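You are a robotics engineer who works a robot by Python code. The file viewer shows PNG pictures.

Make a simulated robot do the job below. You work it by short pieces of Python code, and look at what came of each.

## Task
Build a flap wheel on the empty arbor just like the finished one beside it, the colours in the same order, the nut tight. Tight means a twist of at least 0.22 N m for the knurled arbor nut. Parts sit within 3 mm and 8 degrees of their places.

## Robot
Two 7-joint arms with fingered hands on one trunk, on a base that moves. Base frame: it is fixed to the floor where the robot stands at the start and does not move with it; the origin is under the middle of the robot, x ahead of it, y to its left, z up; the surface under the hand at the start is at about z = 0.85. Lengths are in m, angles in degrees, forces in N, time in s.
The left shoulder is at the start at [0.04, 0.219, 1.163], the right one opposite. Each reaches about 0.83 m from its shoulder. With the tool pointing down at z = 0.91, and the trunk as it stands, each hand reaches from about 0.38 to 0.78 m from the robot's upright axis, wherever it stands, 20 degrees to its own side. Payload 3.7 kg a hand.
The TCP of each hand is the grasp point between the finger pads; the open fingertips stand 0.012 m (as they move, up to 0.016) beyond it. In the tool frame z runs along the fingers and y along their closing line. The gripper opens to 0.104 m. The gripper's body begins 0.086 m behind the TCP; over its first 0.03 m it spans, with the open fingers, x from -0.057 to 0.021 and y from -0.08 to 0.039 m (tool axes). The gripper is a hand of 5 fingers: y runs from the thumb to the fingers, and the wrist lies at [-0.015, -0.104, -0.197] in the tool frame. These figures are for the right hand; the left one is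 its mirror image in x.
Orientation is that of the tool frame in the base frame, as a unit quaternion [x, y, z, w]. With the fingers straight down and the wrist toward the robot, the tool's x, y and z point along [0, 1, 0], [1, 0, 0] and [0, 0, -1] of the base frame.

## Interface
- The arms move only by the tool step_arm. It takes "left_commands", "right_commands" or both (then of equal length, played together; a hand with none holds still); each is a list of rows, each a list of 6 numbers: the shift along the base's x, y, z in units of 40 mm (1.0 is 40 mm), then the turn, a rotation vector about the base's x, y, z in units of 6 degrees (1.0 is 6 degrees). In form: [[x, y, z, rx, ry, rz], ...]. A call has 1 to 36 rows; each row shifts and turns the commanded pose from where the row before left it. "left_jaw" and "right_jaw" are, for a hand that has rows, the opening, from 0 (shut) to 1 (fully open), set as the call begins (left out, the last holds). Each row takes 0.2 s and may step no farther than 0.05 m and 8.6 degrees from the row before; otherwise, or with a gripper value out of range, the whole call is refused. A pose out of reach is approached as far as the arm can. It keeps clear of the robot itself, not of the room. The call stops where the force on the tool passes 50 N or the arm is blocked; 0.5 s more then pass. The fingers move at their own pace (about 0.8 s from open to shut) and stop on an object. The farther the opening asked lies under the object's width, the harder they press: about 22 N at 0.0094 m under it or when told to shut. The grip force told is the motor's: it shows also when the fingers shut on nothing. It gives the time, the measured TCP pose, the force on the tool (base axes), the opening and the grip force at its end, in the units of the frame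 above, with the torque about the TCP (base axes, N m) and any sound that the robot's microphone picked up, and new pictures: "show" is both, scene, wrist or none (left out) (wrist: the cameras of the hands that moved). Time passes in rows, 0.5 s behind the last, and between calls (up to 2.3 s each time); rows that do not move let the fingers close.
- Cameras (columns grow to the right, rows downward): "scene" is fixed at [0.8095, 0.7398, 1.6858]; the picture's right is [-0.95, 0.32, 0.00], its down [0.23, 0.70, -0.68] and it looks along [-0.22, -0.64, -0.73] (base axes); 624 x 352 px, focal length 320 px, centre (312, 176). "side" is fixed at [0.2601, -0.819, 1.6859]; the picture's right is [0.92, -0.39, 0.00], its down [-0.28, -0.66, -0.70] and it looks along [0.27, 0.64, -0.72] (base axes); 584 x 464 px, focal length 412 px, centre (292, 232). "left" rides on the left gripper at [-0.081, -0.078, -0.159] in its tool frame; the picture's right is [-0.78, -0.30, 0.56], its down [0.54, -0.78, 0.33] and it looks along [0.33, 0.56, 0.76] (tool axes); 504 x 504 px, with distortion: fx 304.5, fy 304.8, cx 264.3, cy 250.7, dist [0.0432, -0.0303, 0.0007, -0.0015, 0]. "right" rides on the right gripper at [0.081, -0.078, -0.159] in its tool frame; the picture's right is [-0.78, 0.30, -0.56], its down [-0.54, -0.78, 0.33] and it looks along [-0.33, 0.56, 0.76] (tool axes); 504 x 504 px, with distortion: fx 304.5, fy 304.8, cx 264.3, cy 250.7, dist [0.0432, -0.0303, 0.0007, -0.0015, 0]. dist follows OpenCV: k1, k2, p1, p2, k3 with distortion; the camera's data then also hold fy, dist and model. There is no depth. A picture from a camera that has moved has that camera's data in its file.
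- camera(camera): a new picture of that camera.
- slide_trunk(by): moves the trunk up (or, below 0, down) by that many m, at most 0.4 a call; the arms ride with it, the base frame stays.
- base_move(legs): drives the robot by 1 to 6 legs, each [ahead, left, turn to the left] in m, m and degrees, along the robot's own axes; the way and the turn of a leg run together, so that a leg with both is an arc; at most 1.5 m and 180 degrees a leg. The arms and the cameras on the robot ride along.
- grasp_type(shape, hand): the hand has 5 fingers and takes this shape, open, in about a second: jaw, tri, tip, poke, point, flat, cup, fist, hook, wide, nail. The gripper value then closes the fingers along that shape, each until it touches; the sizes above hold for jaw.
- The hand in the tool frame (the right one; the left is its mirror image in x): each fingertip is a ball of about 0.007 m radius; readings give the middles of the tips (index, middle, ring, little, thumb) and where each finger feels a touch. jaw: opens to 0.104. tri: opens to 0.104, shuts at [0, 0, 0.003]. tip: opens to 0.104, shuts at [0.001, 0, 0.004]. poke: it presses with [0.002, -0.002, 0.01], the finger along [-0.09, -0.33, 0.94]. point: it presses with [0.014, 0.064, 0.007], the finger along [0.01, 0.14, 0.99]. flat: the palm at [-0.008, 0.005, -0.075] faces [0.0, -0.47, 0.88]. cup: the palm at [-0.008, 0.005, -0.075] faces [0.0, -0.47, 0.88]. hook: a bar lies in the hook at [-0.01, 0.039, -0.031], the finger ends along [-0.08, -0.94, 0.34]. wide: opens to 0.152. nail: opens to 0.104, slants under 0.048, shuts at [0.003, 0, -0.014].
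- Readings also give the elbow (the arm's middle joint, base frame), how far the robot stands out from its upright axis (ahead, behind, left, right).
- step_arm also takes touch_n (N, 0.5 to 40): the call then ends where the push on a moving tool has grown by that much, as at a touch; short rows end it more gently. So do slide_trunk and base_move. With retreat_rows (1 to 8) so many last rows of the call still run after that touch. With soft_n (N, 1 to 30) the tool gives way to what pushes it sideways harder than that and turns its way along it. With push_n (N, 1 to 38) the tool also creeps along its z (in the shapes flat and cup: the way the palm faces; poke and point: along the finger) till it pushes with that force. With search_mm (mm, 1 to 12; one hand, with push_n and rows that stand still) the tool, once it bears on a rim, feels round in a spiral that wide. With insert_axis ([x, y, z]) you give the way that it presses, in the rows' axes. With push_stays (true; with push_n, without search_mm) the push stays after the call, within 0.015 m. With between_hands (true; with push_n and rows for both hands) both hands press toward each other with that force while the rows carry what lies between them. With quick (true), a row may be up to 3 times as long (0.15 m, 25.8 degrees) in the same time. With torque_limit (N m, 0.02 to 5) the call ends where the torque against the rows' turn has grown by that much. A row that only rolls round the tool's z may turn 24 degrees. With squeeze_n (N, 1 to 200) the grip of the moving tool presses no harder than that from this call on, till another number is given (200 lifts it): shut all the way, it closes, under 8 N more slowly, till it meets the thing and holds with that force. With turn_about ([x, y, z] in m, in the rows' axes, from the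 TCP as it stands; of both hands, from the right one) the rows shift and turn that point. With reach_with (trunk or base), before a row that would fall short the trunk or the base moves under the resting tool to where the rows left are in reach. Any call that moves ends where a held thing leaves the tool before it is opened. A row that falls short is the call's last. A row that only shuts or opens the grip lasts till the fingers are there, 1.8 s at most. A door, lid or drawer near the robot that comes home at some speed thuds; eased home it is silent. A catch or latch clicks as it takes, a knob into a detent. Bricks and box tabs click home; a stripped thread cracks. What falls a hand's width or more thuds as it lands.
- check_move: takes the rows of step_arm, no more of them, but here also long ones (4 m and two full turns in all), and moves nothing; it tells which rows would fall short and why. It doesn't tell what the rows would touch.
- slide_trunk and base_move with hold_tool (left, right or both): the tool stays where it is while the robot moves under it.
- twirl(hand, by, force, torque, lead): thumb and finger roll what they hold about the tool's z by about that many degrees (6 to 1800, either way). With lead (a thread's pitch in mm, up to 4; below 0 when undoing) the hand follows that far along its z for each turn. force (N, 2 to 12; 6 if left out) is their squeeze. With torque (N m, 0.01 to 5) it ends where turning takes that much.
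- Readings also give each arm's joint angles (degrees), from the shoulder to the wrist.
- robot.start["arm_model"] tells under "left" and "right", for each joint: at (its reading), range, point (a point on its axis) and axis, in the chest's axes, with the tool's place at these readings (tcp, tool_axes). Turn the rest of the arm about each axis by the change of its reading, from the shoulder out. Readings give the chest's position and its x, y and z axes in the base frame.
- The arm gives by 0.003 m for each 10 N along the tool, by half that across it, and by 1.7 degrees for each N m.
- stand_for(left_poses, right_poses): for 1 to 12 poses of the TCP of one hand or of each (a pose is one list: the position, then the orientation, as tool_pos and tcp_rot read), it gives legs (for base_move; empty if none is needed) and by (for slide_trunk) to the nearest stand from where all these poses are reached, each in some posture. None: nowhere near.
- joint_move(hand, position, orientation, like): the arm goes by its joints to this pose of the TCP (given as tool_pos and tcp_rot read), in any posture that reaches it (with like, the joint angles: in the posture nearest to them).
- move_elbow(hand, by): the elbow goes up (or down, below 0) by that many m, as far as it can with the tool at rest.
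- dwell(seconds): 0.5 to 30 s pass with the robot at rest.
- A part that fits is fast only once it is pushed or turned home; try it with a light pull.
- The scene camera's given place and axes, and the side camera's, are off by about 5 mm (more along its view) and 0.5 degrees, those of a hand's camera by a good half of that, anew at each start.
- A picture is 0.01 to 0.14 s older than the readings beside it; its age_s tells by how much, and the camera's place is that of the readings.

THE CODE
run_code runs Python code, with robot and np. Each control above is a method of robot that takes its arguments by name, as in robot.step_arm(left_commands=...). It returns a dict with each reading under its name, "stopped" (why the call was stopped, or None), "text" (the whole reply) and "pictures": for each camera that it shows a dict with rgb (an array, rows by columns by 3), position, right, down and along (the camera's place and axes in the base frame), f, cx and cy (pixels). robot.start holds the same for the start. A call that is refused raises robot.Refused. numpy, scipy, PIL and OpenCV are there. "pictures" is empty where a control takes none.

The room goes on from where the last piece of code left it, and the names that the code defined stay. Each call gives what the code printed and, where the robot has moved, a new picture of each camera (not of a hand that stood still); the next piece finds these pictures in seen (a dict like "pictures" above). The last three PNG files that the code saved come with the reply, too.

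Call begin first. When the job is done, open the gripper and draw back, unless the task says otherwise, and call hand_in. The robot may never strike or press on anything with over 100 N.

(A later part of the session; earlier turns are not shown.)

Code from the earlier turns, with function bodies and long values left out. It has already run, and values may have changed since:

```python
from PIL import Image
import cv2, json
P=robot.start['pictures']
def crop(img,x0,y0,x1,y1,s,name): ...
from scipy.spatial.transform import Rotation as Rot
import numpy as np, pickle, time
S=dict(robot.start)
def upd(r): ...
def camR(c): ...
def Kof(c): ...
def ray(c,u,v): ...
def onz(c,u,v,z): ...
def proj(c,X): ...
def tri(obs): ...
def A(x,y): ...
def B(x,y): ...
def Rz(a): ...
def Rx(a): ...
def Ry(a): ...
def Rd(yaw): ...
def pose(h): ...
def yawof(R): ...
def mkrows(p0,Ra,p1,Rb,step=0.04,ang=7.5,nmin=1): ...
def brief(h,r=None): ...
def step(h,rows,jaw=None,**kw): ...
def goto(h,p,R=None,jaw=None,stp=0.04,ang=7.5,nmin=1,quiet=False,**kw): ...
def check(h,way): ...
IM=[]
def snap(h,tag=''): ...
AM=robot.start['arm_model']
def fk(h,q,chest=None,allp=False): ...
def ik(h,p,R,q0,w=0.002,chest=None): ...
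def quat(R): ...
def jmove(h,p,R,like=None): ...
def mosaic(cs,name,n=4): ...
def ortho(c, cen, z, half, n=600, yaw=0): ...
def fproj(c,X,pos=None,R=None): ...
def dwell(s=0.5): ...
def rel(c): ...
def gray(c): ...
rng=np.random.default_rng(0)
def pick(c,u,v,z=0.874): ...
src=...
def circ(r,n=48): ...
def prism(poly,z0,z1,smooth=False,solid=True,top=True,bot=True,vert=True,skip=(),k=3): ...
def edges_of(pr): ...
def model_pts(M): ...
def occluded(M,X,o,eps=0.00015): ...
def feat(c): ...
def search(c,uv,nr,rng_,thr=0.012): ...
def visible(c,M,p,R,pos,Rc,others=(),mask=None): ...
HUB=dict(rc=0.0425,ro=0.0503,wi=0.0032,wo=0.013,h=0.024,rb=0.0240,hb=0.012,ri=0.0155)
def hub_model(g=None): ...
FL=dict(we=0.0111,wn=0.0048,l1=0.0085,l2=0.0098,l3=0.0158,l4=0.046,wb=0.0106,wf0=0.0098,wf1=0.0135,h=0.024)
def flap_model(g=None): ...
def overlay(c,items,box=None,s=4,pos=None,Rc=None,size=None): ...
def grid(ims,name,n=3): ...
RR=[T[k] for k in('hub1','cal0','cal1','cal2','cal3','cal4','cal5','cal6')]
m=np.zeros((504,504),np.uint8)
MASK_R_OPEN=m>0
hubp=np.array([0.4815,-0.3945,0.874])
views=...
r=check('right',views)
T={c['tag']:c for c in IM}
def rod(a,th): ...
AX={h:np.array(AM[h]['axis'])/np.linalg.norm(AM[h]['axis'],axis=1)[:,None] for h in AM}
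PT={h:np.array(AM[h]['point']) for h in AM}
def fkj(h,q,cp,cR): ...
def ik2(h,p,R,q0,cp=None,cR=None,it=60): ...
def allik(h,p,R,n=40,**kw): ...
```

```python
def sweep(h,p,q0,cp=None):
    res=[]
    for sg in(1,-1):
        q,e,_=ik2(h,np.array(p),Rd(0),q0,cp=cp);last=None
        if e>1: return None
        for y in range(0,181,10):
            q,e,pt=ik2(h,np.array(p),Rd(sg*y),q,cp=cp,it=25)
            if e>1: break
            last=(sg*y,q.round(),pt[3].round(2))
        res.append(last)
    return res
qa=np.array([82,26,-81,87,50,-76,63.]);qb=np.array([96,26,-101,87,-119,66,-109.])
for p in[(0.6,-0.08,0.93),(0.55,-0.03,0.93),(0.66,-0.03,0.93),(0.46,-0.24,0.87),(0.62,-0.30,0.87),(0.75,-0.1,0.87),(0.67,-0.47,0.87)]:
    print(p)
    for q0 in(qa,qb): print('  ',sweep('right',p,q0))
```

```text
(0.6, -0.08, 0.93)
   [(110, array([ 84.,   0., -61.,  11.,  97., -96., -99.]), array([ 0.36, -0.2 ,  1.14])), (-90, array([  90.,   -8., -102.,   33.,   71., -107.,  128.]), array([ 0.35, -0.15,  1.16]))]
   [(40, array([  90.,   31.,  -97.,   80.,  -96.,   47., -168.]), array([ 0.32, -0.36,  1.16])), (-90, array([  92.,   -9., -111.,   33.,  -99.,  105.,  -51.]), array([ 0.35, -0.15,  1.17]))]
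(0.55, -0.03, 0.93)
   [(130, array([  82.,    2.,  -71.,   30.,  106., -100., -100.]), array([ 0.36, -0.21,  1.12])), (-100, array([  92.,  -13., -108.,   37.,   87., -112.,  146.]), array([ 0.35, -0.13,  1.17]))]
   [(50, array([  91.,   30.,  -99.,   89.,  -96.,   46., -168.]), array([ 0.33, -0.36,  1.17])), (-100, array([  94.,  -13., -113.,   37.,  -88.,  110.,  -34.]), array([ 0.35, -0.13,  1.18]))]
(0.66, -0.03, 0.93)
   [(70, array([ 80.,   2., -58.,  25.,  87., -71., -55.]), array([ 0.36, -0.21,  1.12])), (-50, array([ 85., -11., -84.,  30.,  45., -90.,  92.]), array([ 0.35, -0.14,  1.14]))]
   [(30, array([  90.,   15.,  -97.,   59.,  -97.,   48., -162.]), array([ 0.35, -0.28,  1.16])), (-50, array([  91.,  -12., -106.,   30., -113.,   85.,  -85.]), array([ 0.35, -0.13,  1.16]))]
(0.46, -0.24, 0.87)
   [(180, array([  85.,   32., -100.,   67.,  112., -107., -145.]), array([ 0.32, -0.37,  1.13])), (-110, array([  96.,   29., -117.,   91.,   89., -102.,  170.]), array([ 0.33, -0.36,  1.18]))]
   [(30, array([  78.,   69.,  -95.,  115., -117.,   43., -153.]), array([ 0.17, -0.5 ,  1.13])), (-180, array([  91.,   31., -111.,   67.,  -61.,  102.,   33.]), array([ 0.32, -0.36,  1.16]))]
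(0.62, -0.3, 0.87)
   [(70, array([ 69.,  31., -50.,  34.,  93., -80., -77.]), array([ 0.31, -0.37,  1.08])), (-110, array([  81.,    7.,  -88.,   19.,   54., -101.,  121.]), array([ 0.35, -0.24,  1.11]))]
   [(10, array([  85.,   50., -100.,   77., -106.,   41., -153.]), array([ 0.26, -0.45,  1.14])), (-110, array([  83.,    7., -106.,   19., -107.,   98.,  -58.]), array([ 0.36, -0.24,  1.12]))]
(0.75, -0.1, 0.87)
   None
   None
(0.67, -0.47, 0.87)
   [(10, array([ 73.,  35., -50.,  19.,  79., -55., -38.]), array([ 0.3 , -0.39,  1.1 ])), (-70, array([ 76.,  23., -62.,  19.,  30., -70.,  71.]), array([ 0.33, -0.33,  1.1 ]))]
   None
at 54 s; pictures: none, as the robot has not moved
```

```python
goto('right',(0.50,-0.30,1.12),Rd(0))
q,e,pt=ik2('right',np.array((0.50,-0.30,1.12)),Rd(0),qa);print(q,e,pt[3])
r=jmove('right',(0.50,-0.30,1.12),Rd(0),q)
print(check('right',views)['text'])
```

```text
right t 55.4 p [ 0.5006 -0.3011  1.1202] yaw 0.2 tilt 0.4 F [-0.1, 0.2, -0.2] M [-0.02, 0.01, -0.01] w 0.1038 gf 0.1 stop None
[105.2801  64.225  -79.6246 106.26    78.4564 -83.6814  41.8638] 2.482534153247273e-13 [ 0.1903 -0.4941  1.208 ]
right t 60.0 p [ 0.4997 -0.3005  1.1201] yaw 0.1 tilt 0.2 F [-0.5, 0.2, 0.0] M [0.0, 0.0, 0.0] w 0.1038 gf 0.1 stop None
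[102.8, 63.7, -75.8, 106.4, 77.5, -85.7, 41.8]
every row is in reach
right fingertips at the last pose, as now bent (base frame): [[0.653, 0.076, 1.047], [0.66, 0.06, 1.046], [0.665, 0.044, 1.05], [0.669, 0.029, 1.069], [0.545, 0.03, 1.048]]
at 60 s; pictures: scene, right, side
```

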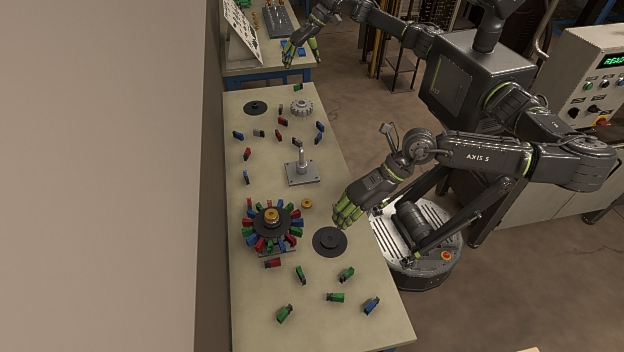

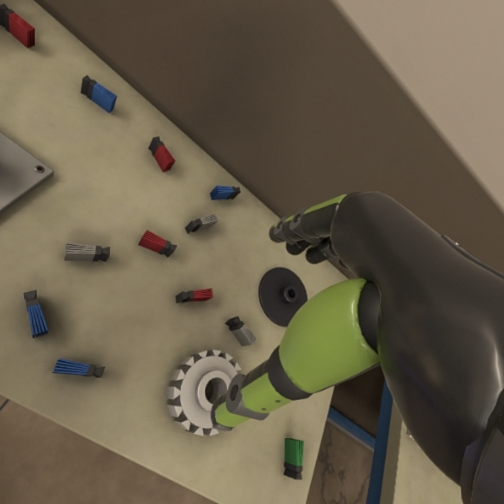

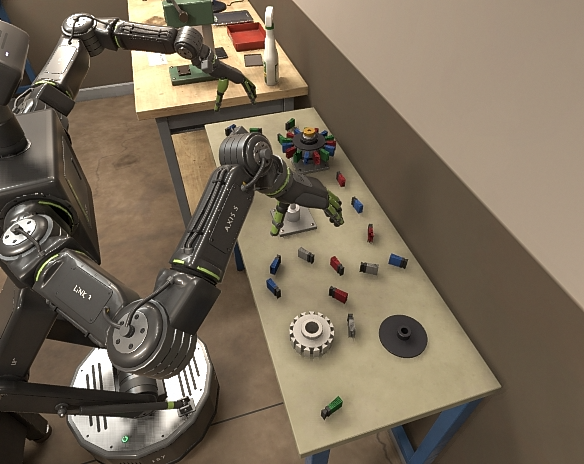

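```python
CMD={'right':(np.array((0.50,-0.30,1.12)),Rd(0)),'left':pose('left')}
def step(h,rows,jaw=None,**kw):
    a={h+'_commands':[[float(x) for x in r] for r in rows]}
    if jaw is not None: a[h+'_jaw']=float(jaw)
    r=robot.step_arm(**a,**kw); upd(r)
    p,R=CMD[h];p=p.copy()
    for w in rows: p=p+np.array(w[:3])*0.04;R=Rot.from_rotvec(np.array(w[3:])*6,degrees=True).as_matrix()@R
    pm,Rm=pose(h);dev=np.linalg.norm(pm-p);da=np.degrees(np.linalg.norm(Rot.from_matrix(Rm@R.T).as_rotvec()))
    if r['stopped'] or 'push_n' in kw or 'soft_n' in kw or 'turn_about' in kw: CMD[h]=(pm,Rm)
    elif dev>0.0045 or da>2.0: print('  dev %.4f %.1f: resync'%(dev,da));CMD[h]=(pm,Rm)
    else: CMD[h]=(p,R)
    return r
def goto(h,p,R=None,jaw=None,stp=0.04,ang=7.5,nmin=1,quiet=False,hold=0,**kw):
    p0,Ra=CMD[h]
    if R is None: R=Ra
    rows=mkrows(p0,Ra,p,R,stp,ang,nmin)+[[0]*6]*hold
    for i in range(0,len(rows),36):
        r=step(h,rows[i:i+36],jaw,**kw)
        if r['stopped']: break
    if not quiet or r['stopped']: brief(h)
    return r
def check(h,way):
    p0,Ra=CMD[h];rows=[]
    for p,R in way:
        d=np.array(p)-p0; rv=Rot.from_matrix(R@Ra.T).as_rotvec(degrees=True)
        rows.append([float(x) for x in list(d/0.04)+list(rv/6)]);p0,Ra=np.array(p,float),R
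    return robot.check_move(**{h+'_commands':rows})
def jmove(h,p,R,like=None):
    kw={} if like is None else {'like':[float(x) for x in like]}
    r=robot.joint_move(hand=h,position=[float(x) for x in p],orientation=quat(R),**kw);upd(r);brief(h);print(S[h+'_joint angles'])
    CMD[h]=(np.array(p,float),R) if not r['stopped'] else pose(h);return r
def snap(h,tag='',mask=None):
    r=robot.camera(camera=h); c=dict(r['pictures'][h])
    c['hand']=h;c['tag']=tag;c['mask']=mask
    if h in('left','right'): c['tp'],c['tR']=pose(h);c['cp'],c['cR']=CMD[h];c['w']=S[h+'_width'];c['shape']=S[h+'_shape']
    IM.append(c);T[tag]=c; return c
for i,(p,R) in enumerate(views):
    goto('right',p,R,hold=2);c=snap('right','arb%d'%i,MASK_R_OPEN);print(S['right_joint angles'],S['chest position'],(c['tp']-c['cp'])*1000)
grid([c['rgb'] for c in IM[-6:]],'a.png')
```

```text
right t 62.0 p [ 0.5508 -0.1195  1.0302] yaw 0.1 tilt 0.2 F [0.0, 0.3, 0.0] M [0.02, 0.01, 0.02] w 0.1038 gf 0.1 stop None
[94.8, 36.2, -84.0, 101.3, 61.8, -82.3, 65.7] [0.0015, 0.0012, 1.163] [0.8 0.5 0.2]
right t 63.7 p [ 0.6199 -0.1192  1.0209] yaw 24.9 tilt 0.3 F [0.5, 0.0, 0.6] M [0.0, 0.01, 0.0] w 0.1038 gf 0.1 stop None
[90.7, 32.8, -80.3, 79.7, 74.4, -65.8, 23.8] [0.0018, 0.0013, 1.163] [-0.1  0.8  0.9]
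right t 65.2 p [ 0.66   -0.1372  1.0001] yaw 55.0 tilt 0.2 F [-0.8, 0.6, 0.1] M [0.0, 0.02, 0.0] w 0.1038 gf 0.2 stop None
[87.6, 24.3, -73.6, 49.4, 97.9, -68.6, -33.4] [0.0031, 0.0009, 1.1579] [-0.   2.8  0.1]
right t 67.1 p [ 0.6793 -0.0611  1.0294] yaw 10.0 tilt 0.1 F [0.5, -0.6, -0.2] M [-0.02, -0.02, -0.01] w 0.1038 gf 0.0 stop None
[96.8, 14.4, -87.6, 57.1, 72.0, -66.1, 36.4] [0.0047, 0.001, 1.1559] [-0.7 -1.1 -0.6]
right t 68.4 p [ 0.558  -0.0193  1.0394] yaw -15.0 tilt 0.3 F [0.7, -0.4, -0.6] M [-0.02, 0.01, -0.01] w 0.1039 gf 0.1 stop None
[101.3, 15.1, -91.2, 87.9, 63.5, -90.4, 87.2] [0.004, 0.0007, 1.1615] [-2.   0.7 -0.6]
right t 70.9 p [0.5991 0.051  1.0494] yaw 20.0 tilt 0.2 F [-0.7, 0.0, -0.3] M [0.03, 0.02, 0.0] w 0.1039 gf 0.2 stop None
[98.4, 9.4, -86.5, 71.6, 70.5, -70.0, 46.0] [0.003, 0.002, 1.1606] [-0.9  1.  -0.6]
at 71 s; pictures: scene, right, side, a.png
```

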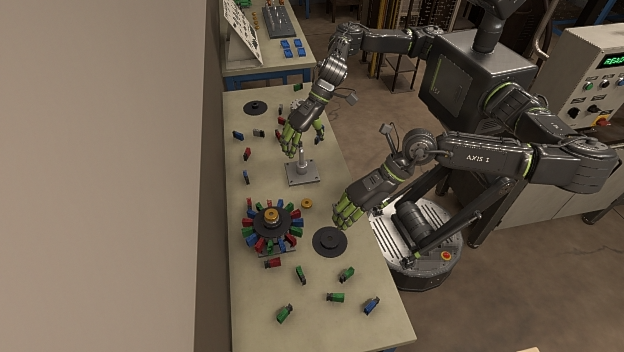

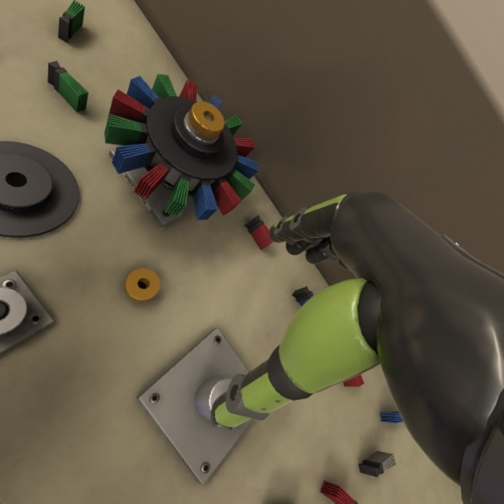

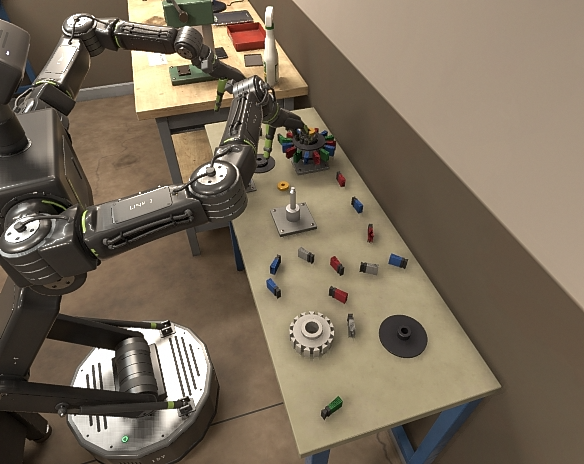

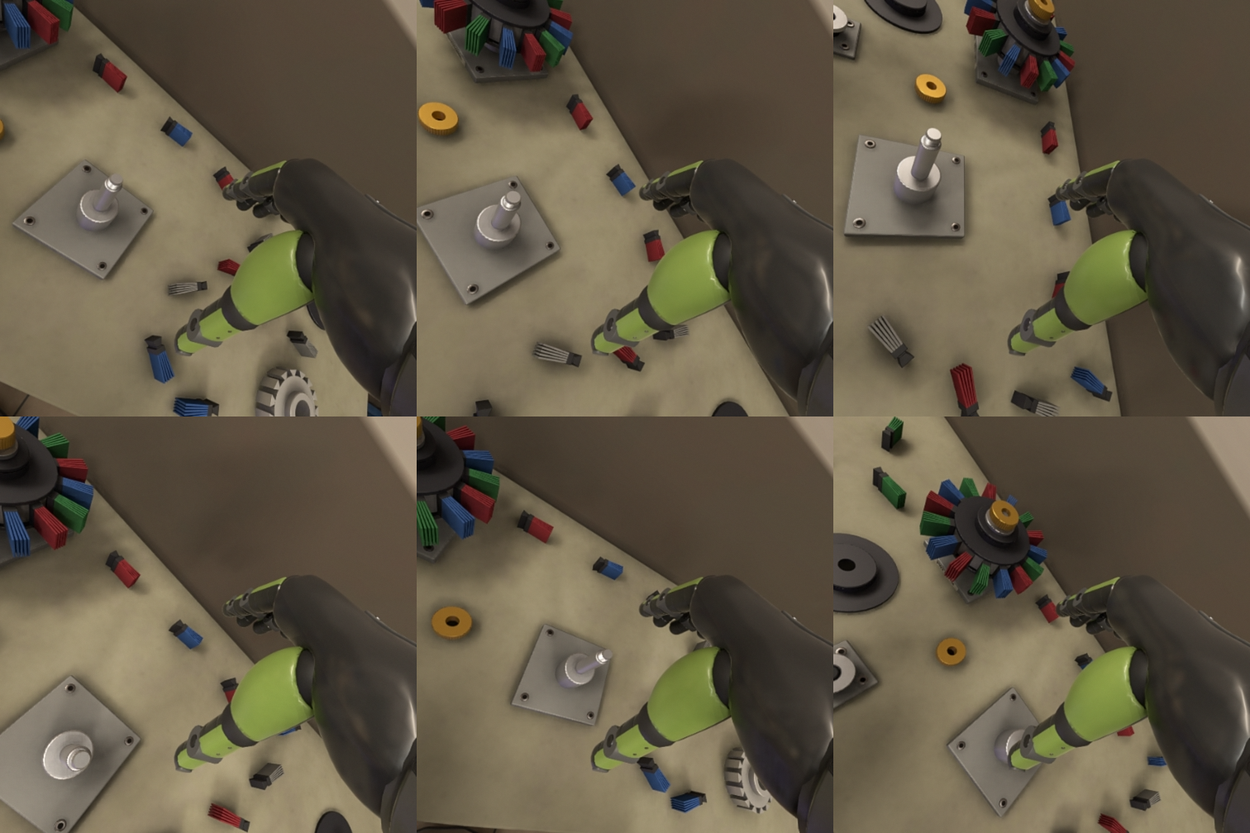

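```python
def omap(c,cen,half,z,n=1000):
    im=ortho(c,cen,z,half,n).copy();k=n/(2*half)
    for x in np.arange(np.ceil((cen[0]-half)/0.05)*0.05,cen[0]+half,0.05):
        v=int((cen[0]+half-x)*k);cv2.line(im,(0,v),(n,v),(255,255,255),1);cv2.putText(im,'%.2f'%x,(2,v-2),0,0.5,(255,255,0),1)
    for y in np.arange(np.ceil((cen[1]-half)/0.05)*0.05,cen[1]+half,0.05):
        u=int((cen[1]+half-y)*k);cv2.line(im,(u,0),(u,n),(255,255,255),1);cv2.putText(im,'%.2f'%y,(u+2,14),0,0.5,(255,255,0),1)
    return im
Image.fromarray(omap(P['right'],(0.6,-0.2),0.25,0.874)).save('a.png')
Image.fromarray(omap(T['arb3'],(0.65,0.0),0.2,0.874,800)).save('b.png')
print(tri([(T['arb0'],113*1.2096,184*1.2096),(T['arb1'],(513-416.7)*1.2096,198*1.2096),(T['arb2'],(934-833.3)*1.2096,134*1.2096),(T['arb3'],79*1.2096,(759-416.7)*1.2096),(T['arb4'],(604-416.7)*1.2096,(655-416.7)*1.2096)]))
crop(T['cal3']['rgb'],70,10,250,190,5,'c.png')
```

```text
(array([ 0.5921, -0.0284,  0.9687]), [2.6, 1.07, 2.4, 0.71, 0.51])
at 71 s; pictures: a.png, b.png, c.png
```

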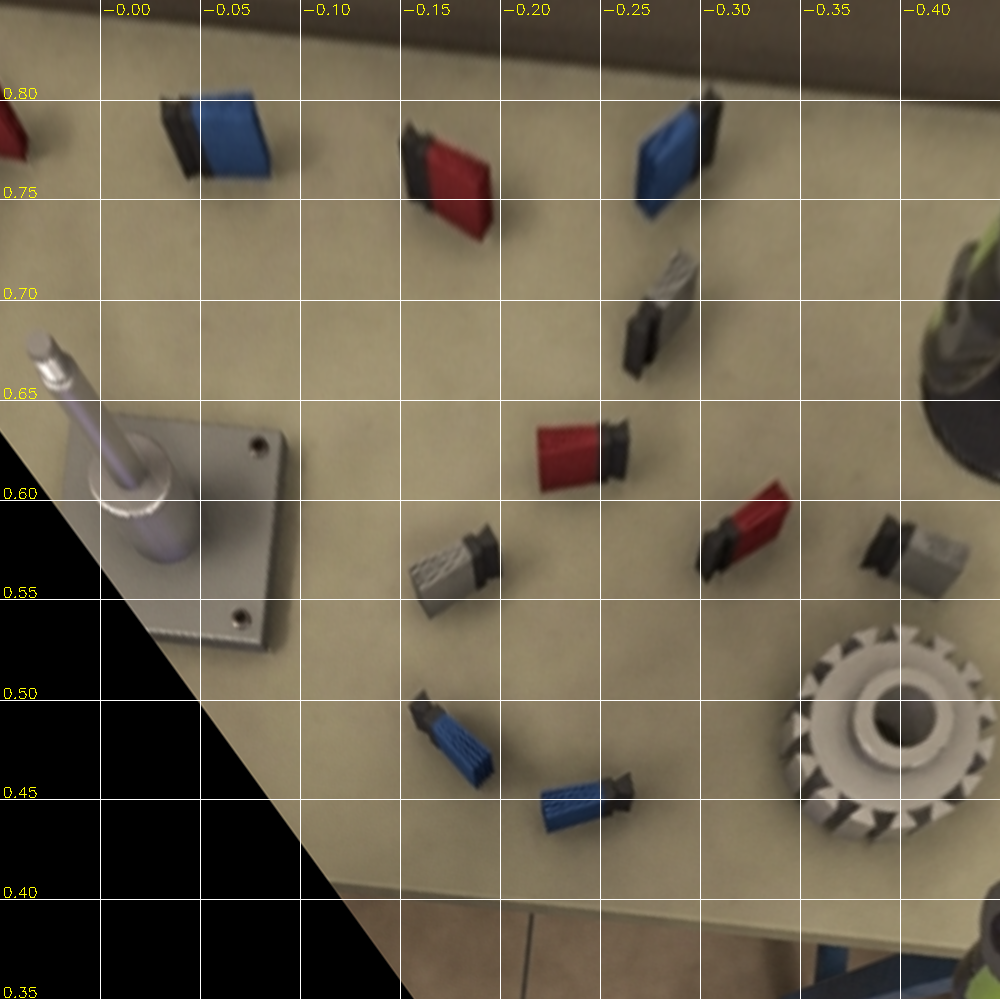

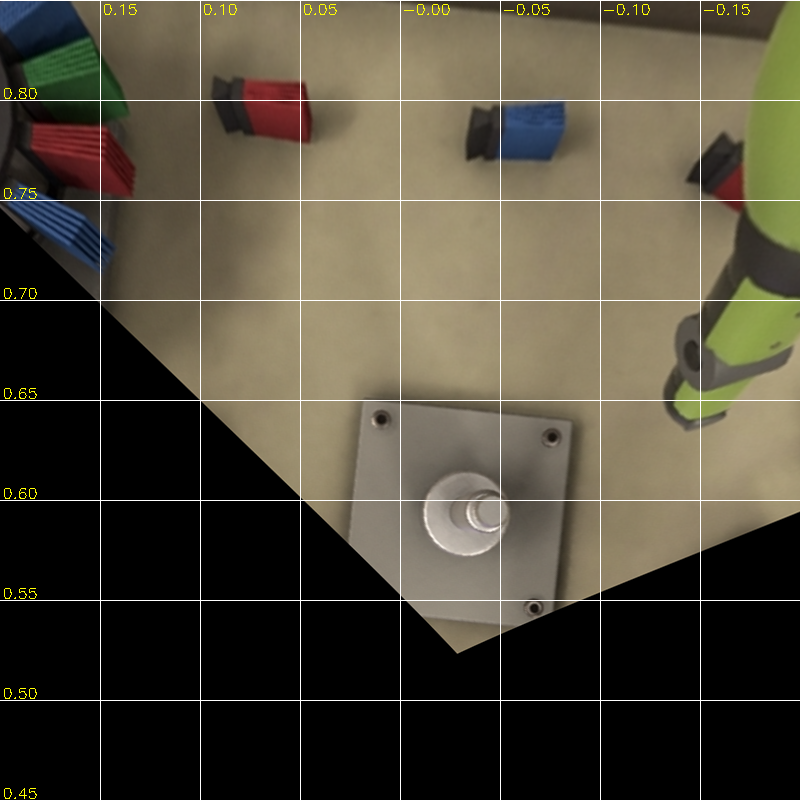

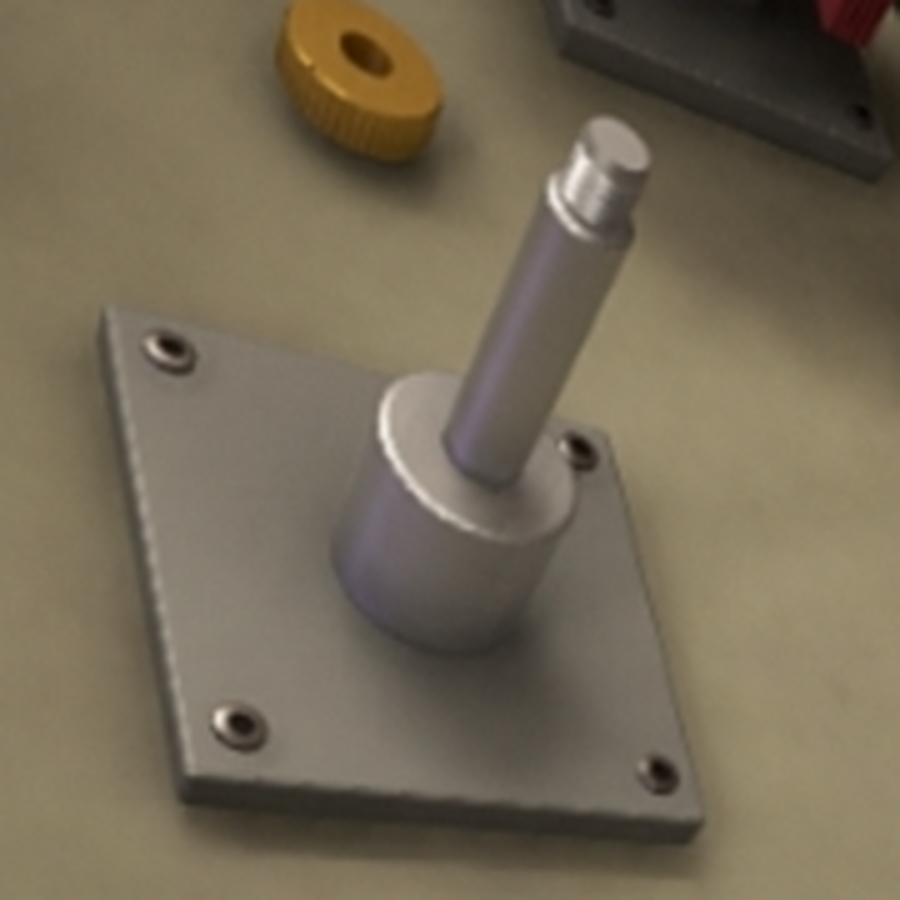

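```python
src2=r'''
ARB=dict(a=0.055,hp=0.008,rs=0.0185,hs=0.042,r1=0.008,h1=0.105,r2=0.006,h2=0.118,b=0.045,rh=0.0025)
def arb_model(g=None):
    g=g or ARB; a=g['a']   # origin on the table
    M=[prism([[-a,-a],[a,-a],[a,a],[-a,a]],0,g['hp'],k=12),prism(circ(g['rs'],30),g['hp'],g['hs'],True),prism(circ(g['r1'],16),g['hs'],g['h1'],True),prism(circ(g['r2'],14),g['h1'],g['h2'],True,bot=False)]
    for sx in(1,-1):
        for sy in(1,-1): M.append(prism(circ(g['rh'],10)+[sx*g['b'],sy*g['b']],g['hp'],g['hp']+0.002,True,solid=False,bot=False))
    return M
DA=dict(r=0.053,h=0.003,rb=0.014,hb=0.018,ri=0.0085)
DB=dict(r=0.053,h=0.003,rb=0.029,hb=0.018,ri=0.0085)
def disc_model(g):
    return [prism(circ(g['r'],60),0,g['h'],True),prism(circ(g['rb'],32),g['h'],g['hb'],True),prism(circ(g['ri'],20),g['h'],g['hb'],True,solid=False,bot=False)]
NUT=dict(r=0.018,h=0.010,ri=0.006)
WAS=dict(r=0.018,h=0.004,ri=0.0085)
def ring_model(g):
    return [prism(circ(g['r'],36),0,g['h'],True),prism(circ(g['ri'],20),0,g['h'],True,solid=False,bot=False)]
KIND={'hub':(hub_model,HUB),'flap':(flap_model,FL),'arb':(arb_model,ARB),'da':(disc_model,DA),'db':(disc_model,DB),'nut':(ring_model,NUT),'was':(ring_model,WAS)}
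ZT=[0.85]
MOUNT={'right':np.zeros(6),'left':np.zeros(6)}   # in camera axes: shift, rotvec
def campose(c,mnt=None,d=None):
    mnt=MOUNT.get(c.get('hand'),np.zeros(6)) if mnt is None else mnt
    if '_R' not in c: c['_R']=camR(c)
    R=c['_R'];pos=np.array(c['position'])+R@mnt[:3];R=R@cv2.Rodrigues(mnt[3:].copy())[0]
    if d is not None:   # error of the tool's pose: shift and turn about the TCP
        dR=cv2.Rodrigues(d[3:].copy())[0];tp=c.get('tp',pos);pos=tp+dR@(pos-tp)+d[:3];R=dR@R
    return pos,R
def objpose(o,zt=None,g=None):
    zt=ZT[0] if zt is None else zt;g=g or KIND[o['kind']][1]
    z=zt+o.get('dz',0)+(g['h'] if o['kind'] in('hub','flap') else 0)
    a=np.radians(o['yaw']);return np.array([o['x'],o['y'],z]),np.array([[np.cos(a),-np.sin(a),0],[np.sin(a),np.cos(a),0],[0,0,1]])
def bundle(cams,objs,hand,free_shape,rngs=(5,4,3,2.5,2,2),free_mount=True,free_z=True,free_obj=True,maxd=0.5,verbose=True):
    names=[];x0=[];sig=[];pri=[]
    def add(n,v,s,p=None): names.append(n);x0.append(v);sig.append(s);pri.append(v if p is None else p)
    for i in range(6): add(('m',i),MOUNT[hand][i],(0.004 if i<3 else 0.008) if free_mount else 1e-7,0 if free_mount else None)
    add(('z',),ZT[0],0.01 if free_z else 1e-7)
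    for k,ps in free_shape.items():
        for p_ in ps: add(('s',k,p_),KIND[k][1][p_],0.01)
    for n,o in objs.items():
        fo=free_obj is True or (free_obj and n in free_obj)
        add(('o',n,'x'),o['x'],0.02 if fo else 1e-7);add(('o',n,'y'),o['y'],0.02 if fo else 1e-7);add(('o',n,'yaw'),o['yaw'],(20 if fo and o['kind'] in('hub','flap','arb') else 1e-4))
        if o.get('freez'): add(('o',n,'dz'),o['dz'],0.01)
    for j,c in enumerate(cams):
        for i in range(6): add(('c',j,i),c.get('d',np.zeros(6))[i],0.0008 if i<3 else 0.002,0)
    x=np.array(x0,float);sig=np.array(sig);pri=np.array(pri,float);ix={n:i for i,n in enumerate(names)}
    def put(x):
        MOUNT[hand]=x[:6].copy();ZT[0]=x[6]
        for n,v in zip(names,x):
            if n[0]=='s': KIND[n[1]][1][n[2]]=v
            elif n[0]=='o': objs[n[1]][n[2]]=v
        for j,c in enumerate(cams): c['d']=x[ix[('c',j,0)]:ix[('c',j,0)]+6].copy()
    for it,rg in enumerate(rngs):
        put(x);Ms={k:KIND[k][0](KIND[k][1]) for k in set(o['kind'] for o in objs.values())};LP={k:model_pts(M)[0] for k,M in Ms.items()}
        dLP={}
        for n in names:
            if n[0]=='s' and n[1] in Ms:
                g=dict(KIND[n[1]][1]);g[n[2]]+=1e-5;dLP[n]=(model_pts(KIND[n[1]][0](g))[0]-LP[n[1]])/1e-5
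                if n[2]=='h' and n[1] in('hub','flap'): dLP[n]=dLP[n]+[0,0,1]
        H=np.diag(1/sig**2);b=(pri-x)/sig**2;res=[]
        for j,c in enumerate(cams):
            pos,Rc=campose(c,None,c['d']);k0=ix[('c',j,0)]
            for n,o in objs.items():
                p,R=objpose(o)
                if np.linalg.norm(p-pos)>maxd or (p-pos)@Rc[:,2]/np.linalg.norm(p-pos)<0.6 or n in c.get('skip',()): continue
                ok,uv,nr=visible(c,Ms[o['kind']],p,R,pos,Rc)
                if ok.sum()<15: continue
                uv=uv[ok];nr=nr[ok];off,st=search(c,uv,nr,rg);X=LP[o['kind']][ok]@R.T+p
                G=np.stack([((fproj(c,X+e*1e-5,pos,Rc)-uv)*nr).sum(1)/1e-5 for e in np.eye(3)],1)
                J=np.zeros((len(X),len(x)))
                J[:,:3]=-G@Rc;J[:,3:6]=-np.cross(X-pos,G)@Rc;J[:,6]=G[:,2]
                J[:,k0:k0+3]=-G;J[:,k0+3:k0+6]=-np.cross(X-c['tp'],G)
                i0=ix[('o',n,'x')];J[:,i0]=G[:,0];J[:,i0+1]=G[:,1];J[:,i0+2]=np.cross(X-p,G)[:,2]*np.pi/180
                if o.get('freez'): J[:,i0+3]=G[:,2]
                for nn,dl in dLP.items():
                    if nn[1]==o['kind']: J[:,ix[nn]]=((dl[ok]@R.T)*G).sum(1)
                w=np.minimum(st/0.05,1)/(1+(off/(0.25*rg))**2)/0.8**2
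                H+=J.T@(J*w[:,None]);b+=J.T@(w*off);res.append(off[st>0])
        x=x+np.linalg.solve(H*sig[:,None]*sig[None],b*sig)*sig;res=np.concatenate(res)
        if verbose and it in(0,len(rngs)-1): print('it',it,'n',len(res),'med',np.median(np.abs(res)).round(3))
    put(x);sd=np.sqrt(np.diag(np.linalg.inv(H*sig[:,None]*sig[None])))*sig
    return dict(zip(names,sd))
def show(c,ns,objs,size=400,**kw):
    pos,Rc=campose(c,None,c.get('d'))
    return overlay(c,[(KIND[objs[n]['kind']][0](KIND[objs[n]['kind']][1]),)+objpose(objs[n]) for n in ns],pos=pos,Rc=Rc,size=size,**kw)
def pg(k): print(k,{a:round(b*1000,2) for a,b in KIND[k][1].items()})
'''
exec(src2)
HUB['h']=0.028;FL['h']=0.028
O={'hub':dict(kind='hub',x=0.4825,y=-0.395,yaw=5.5),'arb':dict(kind='arb',x=0.591,y=-0.027,yaw=-6),'da':dict(kind='da',x=0.672,y=-0.477,yaw=0)}
for n,(x,y,a) in dict(B1=(0.452,-0.266,104),B2=(0.498,-0.159,-137),Y1=(0.578,-0.196,118),R1=(0.630,-0.264,94),R2=(0.574,-0.302,-55),Y2=(0.583,-0.391,-110),Y3=(0.683,-0.267,-38),B3=(0.793,-0.306,130),R3=(0.776,-0.154,-118),B4=(0.791,-0.034,-87),R4=(0.803,0.091,-94),G1=(0.428,-0.567,18)).items(): O[n]=dict(kind='flap',x=x,y=y,yaw=a)
RC=[T[k] for k in ['hub1']+['cal%d'%i for i in range(7)]+['arb%d'%i for i in range(6)]]
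grid([show(T[k],O.keys(),O,size=620,box=(0,0,400,400)) for k in('cal1','cal4','arb0','arb2')],'a.png',2)
```

```text
at 71 s; pictures: a.png
```

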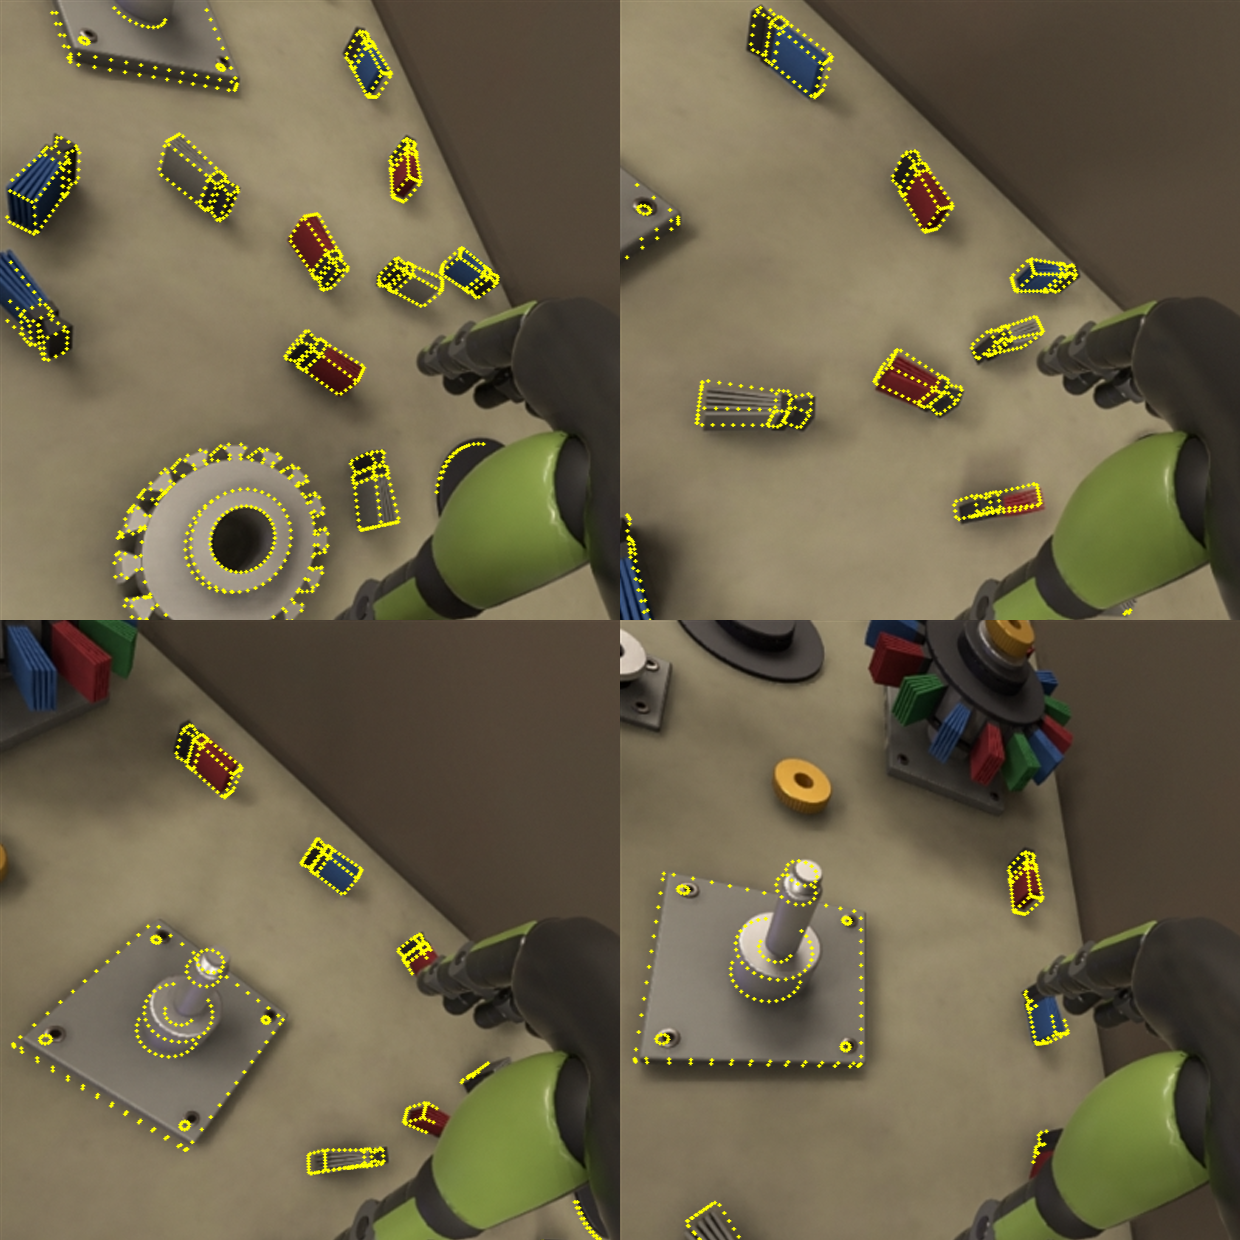

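```python
t0=time.time()
ARB['a']=0.054;ARB['b']=0.0445;O['arb']['x']=0.593;O['arb']['y']=-0.029
sd_=bundle(RC,O,'right',{'flap':['h'],'hub':['h','hb'],'arb':['a','b','hs']},rngs=(6,5,4,3))
sd_=bundle(RC,O,'right',{'flap':list(FL),'hub':list(HUB),'arb':list(ARB),'da':list(DA)},rngs=(3,3,2.5,2,2,1.5,1.5))
print(time.time()-t0,MOUNT,ZT,[round(sd_[('m',i)],5) for i in range(6)],sd_[('z',)])
for k in('flap','hub','arb','da'): pg(k)
for n,o in O.items(): print(n,round(o['x'],4),round(o['y'],4),round(o['yaw'],1))
for c in RC: print(c['tag'],c['d'][:3]*1000,np.degrees(c['d'][3:]))
grid([show(T['cal0'],['hub'],O),show(T['cal2'],['hub'],O),show(T['arb2'],['arb'],O),show(T['cal3'],['arb'],O),show(T['cal3'],['B1'],O),show(T['cal1'],['B2'],O),show(T['hub1'],['da'],O),show(T['cal2'],['da'],O),show(T['cal0'],['R1'],O)],'a.png')
```

```text
it 0 n 11057 med 1.341
it 3 n 11008 med 0.367
it 0 n 11023 med 0.329
it 6 n 10833 med 0.185
10.717223167419434 {'right': array([-0.0001, -0.0006,  0.    , -0.0043, -0.0003,  0.0023]), 'left': array([0., 0., 0., 0., 0., 0.])} [np.float64(0.8522250838265305)] [np.float64(0.00106), np.float64(0.00081), np.float64(0.00141), np.float64(0.00095), np.float64(0.00083), np.float64(0.00114)] 0.0017619450600796249
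flap {'we': np.float64(11.11), 'wn': np.float64(4.9), 'l1': np.float64(9.24), 'l2': np.float64(9.32), 'l3': np.float64(15.47), 'l4': np.float64(44.8), 'wb': np.float64(10.77), 'wf0': np.float64(9.82), 'wf1': np.float64(12.97), 'h': np.float64(28.33)}
hub {'rc': np.float64(41.61), 'ro': np.float64(49.26), 'wi': np.float64(3.97), 'wo': np.float64(13.47), 'h': np.float64(29.13), 'rb': np.float64(23.05), 'hb': np.float64(12.3), 'ri': np.float64(15.23)}
arb {'a': np.float64(54.18), 'hp': np.float64(9.77), 'rs': np.float64(19.0), 'hs': np.float64(46.46), 'r1': np.float64(7.65), 'h1': np.float64(107.81), 'r2': np.float64(5.91), 'h2': np.float64(117.86), 'b': np.float64(44.14), 'rh': np.float64(2.39)}
da {'r': np.float64(54.03), 'h': np.float64(4.12), 'rb': np.float64(13.29), 'hb': np.float64(18.72), 'ri': np.float64(10.16)}
hub 0.481 -0.395 4.9
arb 0.5925 -0.0292 -6.2
da 0.6724 -0.4745 0.0
B1 0.454 -0.2659 104.6
B2 0.4964 -0.1595 -134.2
Y1 0.5772 -0.1981 119.9
R1 0.6273 -0.265 96.7
R2 0.5725 -0.3047 -55.9
Y2 0.5811 -0.3905 -113.2
Y3 0.6773 -0.2686 -36.5
B3 0.7916 -0.3085 131.6
R3 0.7738 -0.1549 -119.1
B4 0.7856 -0.0356 -88.4
R4 0.8008 0.0913 -95.9
G1 0.4263 -0.5649 15.0
hub1 [ 0.1859 -0.4381  1.0963] [ 0.0746  0.0651 -0.0276]
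cal0 [0.7514 0.1775 0.9862] [0.0049 0.0734 0.0803]
cal1 [0.0401 0.0807 0.1356] [0.0403 0.0497 0.0437]
cal2 [-1.198  -0.4637 -0.4833] [ 0.07    0.0363 -0.0683]
cal3 [ 0.8452 -0.2846  0.5367] [-0.0146 -0.0058  0.0352]
cal4 [ 0.8154  0.1627 -0.0545] [ 0.0386 -0.0104 -0.0226]
cal5 [-1.2909  0.458   0.421 ] [0.0646 0.0032 0.0509]
cal6 [-0.0418  0.1097  0.056 ] [ 0.0168  0.1007 -0.0689]
arb0 [-0.9323 -0.3718 -0.394 ] [-0.0526  0.0319 -0.071 ]
arb1 [ 0.3845  0.1551 -0.1821] [-0.0631 -0.1013 -0.0126]
arb2 [ 0.0602  0.2137 -1.4804] [-0.0173 -0.1242  0.081 ]
arb3 [-0.0923  0.2831 -0.9316] [-0.0427 -0.0494  0.0338]
arb4 [ 0.5251  0.1618 -0.565 ] [ 0.0481 -0.0682  0.0009]
arb5 [-0.0464 -0.2575  0.8516] [-0.0161 -0.0494 -0.0682]
at 71 s; pictures: a.png
```

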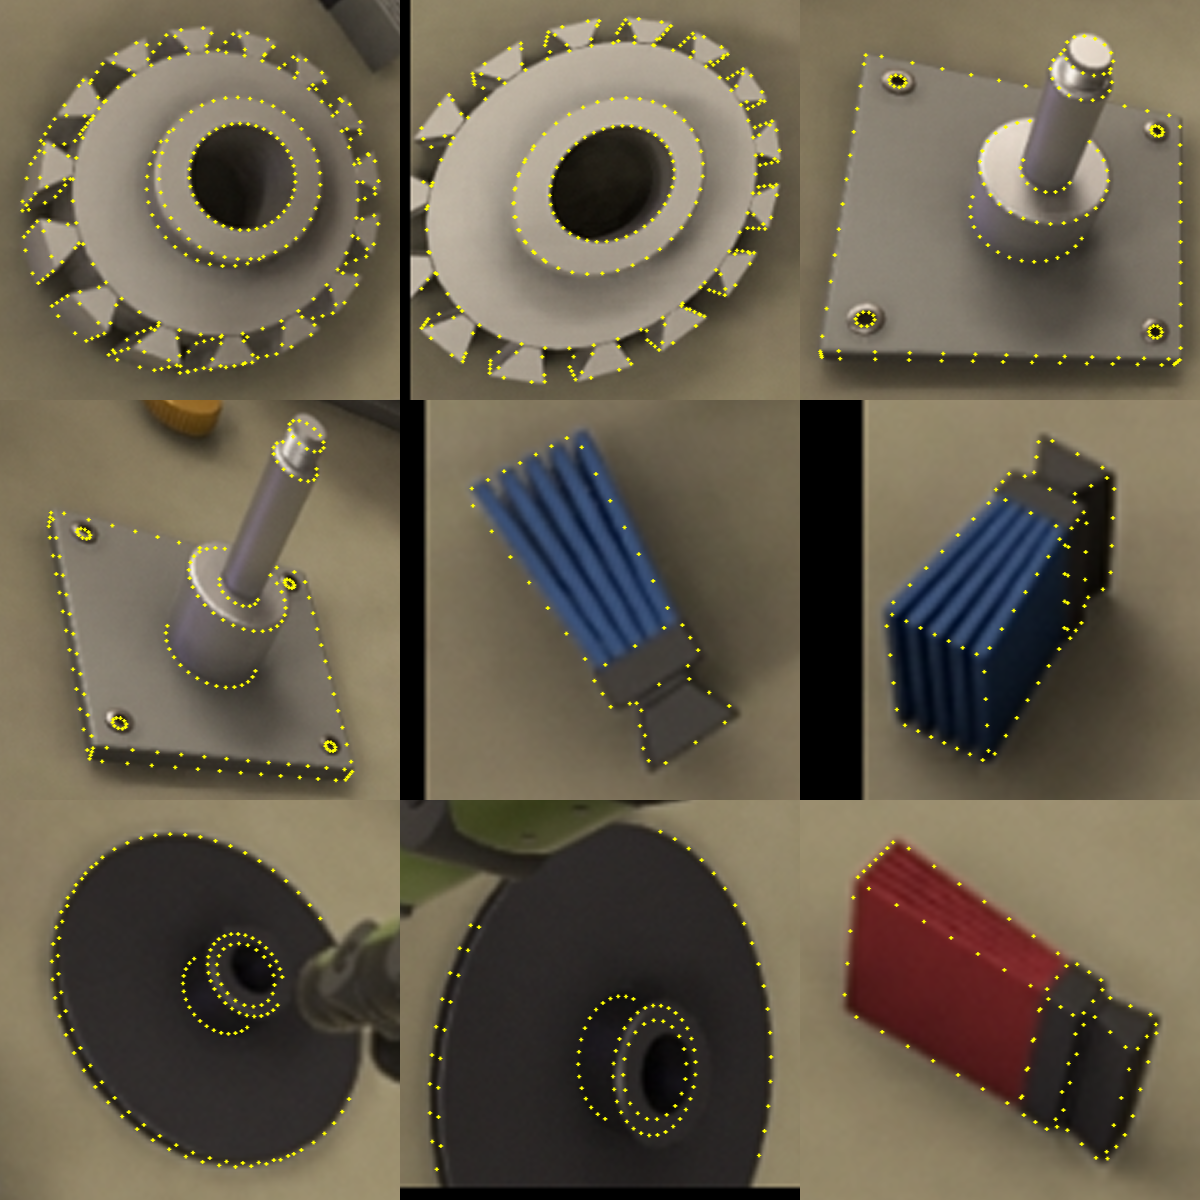

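```python
goto('right',(0.47,-0.30,1.05),Rd(0))
goto('left',(0.47,0.33,1.06),Rd(0))
print(S['stands out'],S['left_joint angles'],S['right_joint angles'])
r=upd(robot.base_move(legs=[[0.12,0,0]]));print(r['text'])
CMD['right']=pose('right');CMD['left']=pose('left')
c=snap('right','afterdrive',MASK_R_OPEN)
sd_=bundle([c],O,'right',{},rngs=(6,4,3,2,2),free_mount=False,free_z=False,free_obj=False);print(c['d'][:3]*1000,np.degrees(c['d'][3:]))
Image.fromarray(show(c,O.keys(),O,size=900,box=(0,0,504,504))).save('a.png')
```

```text
right t 73.9 p [ 0.469  -0.2999  1.051 ] yaw 0.2 tilt 0.0 F [-0.3, 1.0, 0.7] M [-0.02, 0.01, -0.03] w 0.1039 gf 0.1 stop None
left t 75.0 p [0.4681 0.3311 1.0599] yaw 0.2 tilt 0.3 F [-0.5, 0.5, -0.1] M [0.04, 0.04, -0.01] w 0.1038 gf 0.1 stop None
[0.546, 0.344, 0.59, 0.582] [132.0, 73.4, -119.6, 115.7, 79.8, -66.8, 44.3] [99.4, 71.7, -83.7, 118.1, 72.7, -76.5, 48.0]
t: 76.9
left_tool_pos: [0.5892, 0.3326, 1.0606]
left_tcp_rot: [0.706, 0.708, -0.001, 0.001]
left_force: [-0.1, -0.6, 0.4]
left_moment: [-0.02, -0.01, -0.03]
left_width: 0.1038
left_finger_force: 0.1
left_shape: jaw
left_fingertips: [[-0.007, 0.0583, 0.0035], [0.011, 0.0595, 0.0043], [0.0272, 0.0604, 0.0002], [0.0426, 0.0575, -0.0186], [-0.0008, -0.0585, 0.0021]]
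left_joint angles: [132.0, 73.4, -119.6, 115.6, 80.0, -66.9, 44.1]
left_elbow: [0.2445, 0.5174, 1.2283]
right_tool_pos: [0.5893, -0.2996, 1.0514]
right_tcp_rot: [0.705, 0.709, 0.001, 0.0]
right_force: [0.3, -0.8, 0.0]
right_moment: [0.01, 0.0, 0.0]
right_width: 0.1039
right_finger_force: 0.0
right_shape: jaw
right_fingertips: [[0.0065, 0.0582, 0.0027], [-0.0109, 0.0588, 0.0033], [-0.0282, 0.0591, 0.0], [-0.0427, 0.0568, -0.0192], [-0.0001, -0.0592, 0.0019]]
right_joint angles: [99.4, 71.7, -83.6, 118.3, 72.7, -76.5, 48.1]
right_elbow: [0.278, -0.5125, 1.1821]
trunk travel left (down, up): [-0.4, 0.072]
robot x, y, heading: [0.1194, -0.0009, 0.1]
stands out: [0.546, 0.344, 0.59, 0.582]
chest position: [0.1224, 0.0006, 1.1628]
chest axes: [[1.0, 0.0019, -0.0017], [-0.0019, 1.0, -0.0001], [0.0017, 0.0001, 1.0]]
it 0 n 863 med 0.414
it 4 n 852 med 0.209
[0.9759 0.4354 0.1772] [-0.0343  0.1446 -0.0322]
at 77 s; pictures: scene, right, left, side, a.png
```

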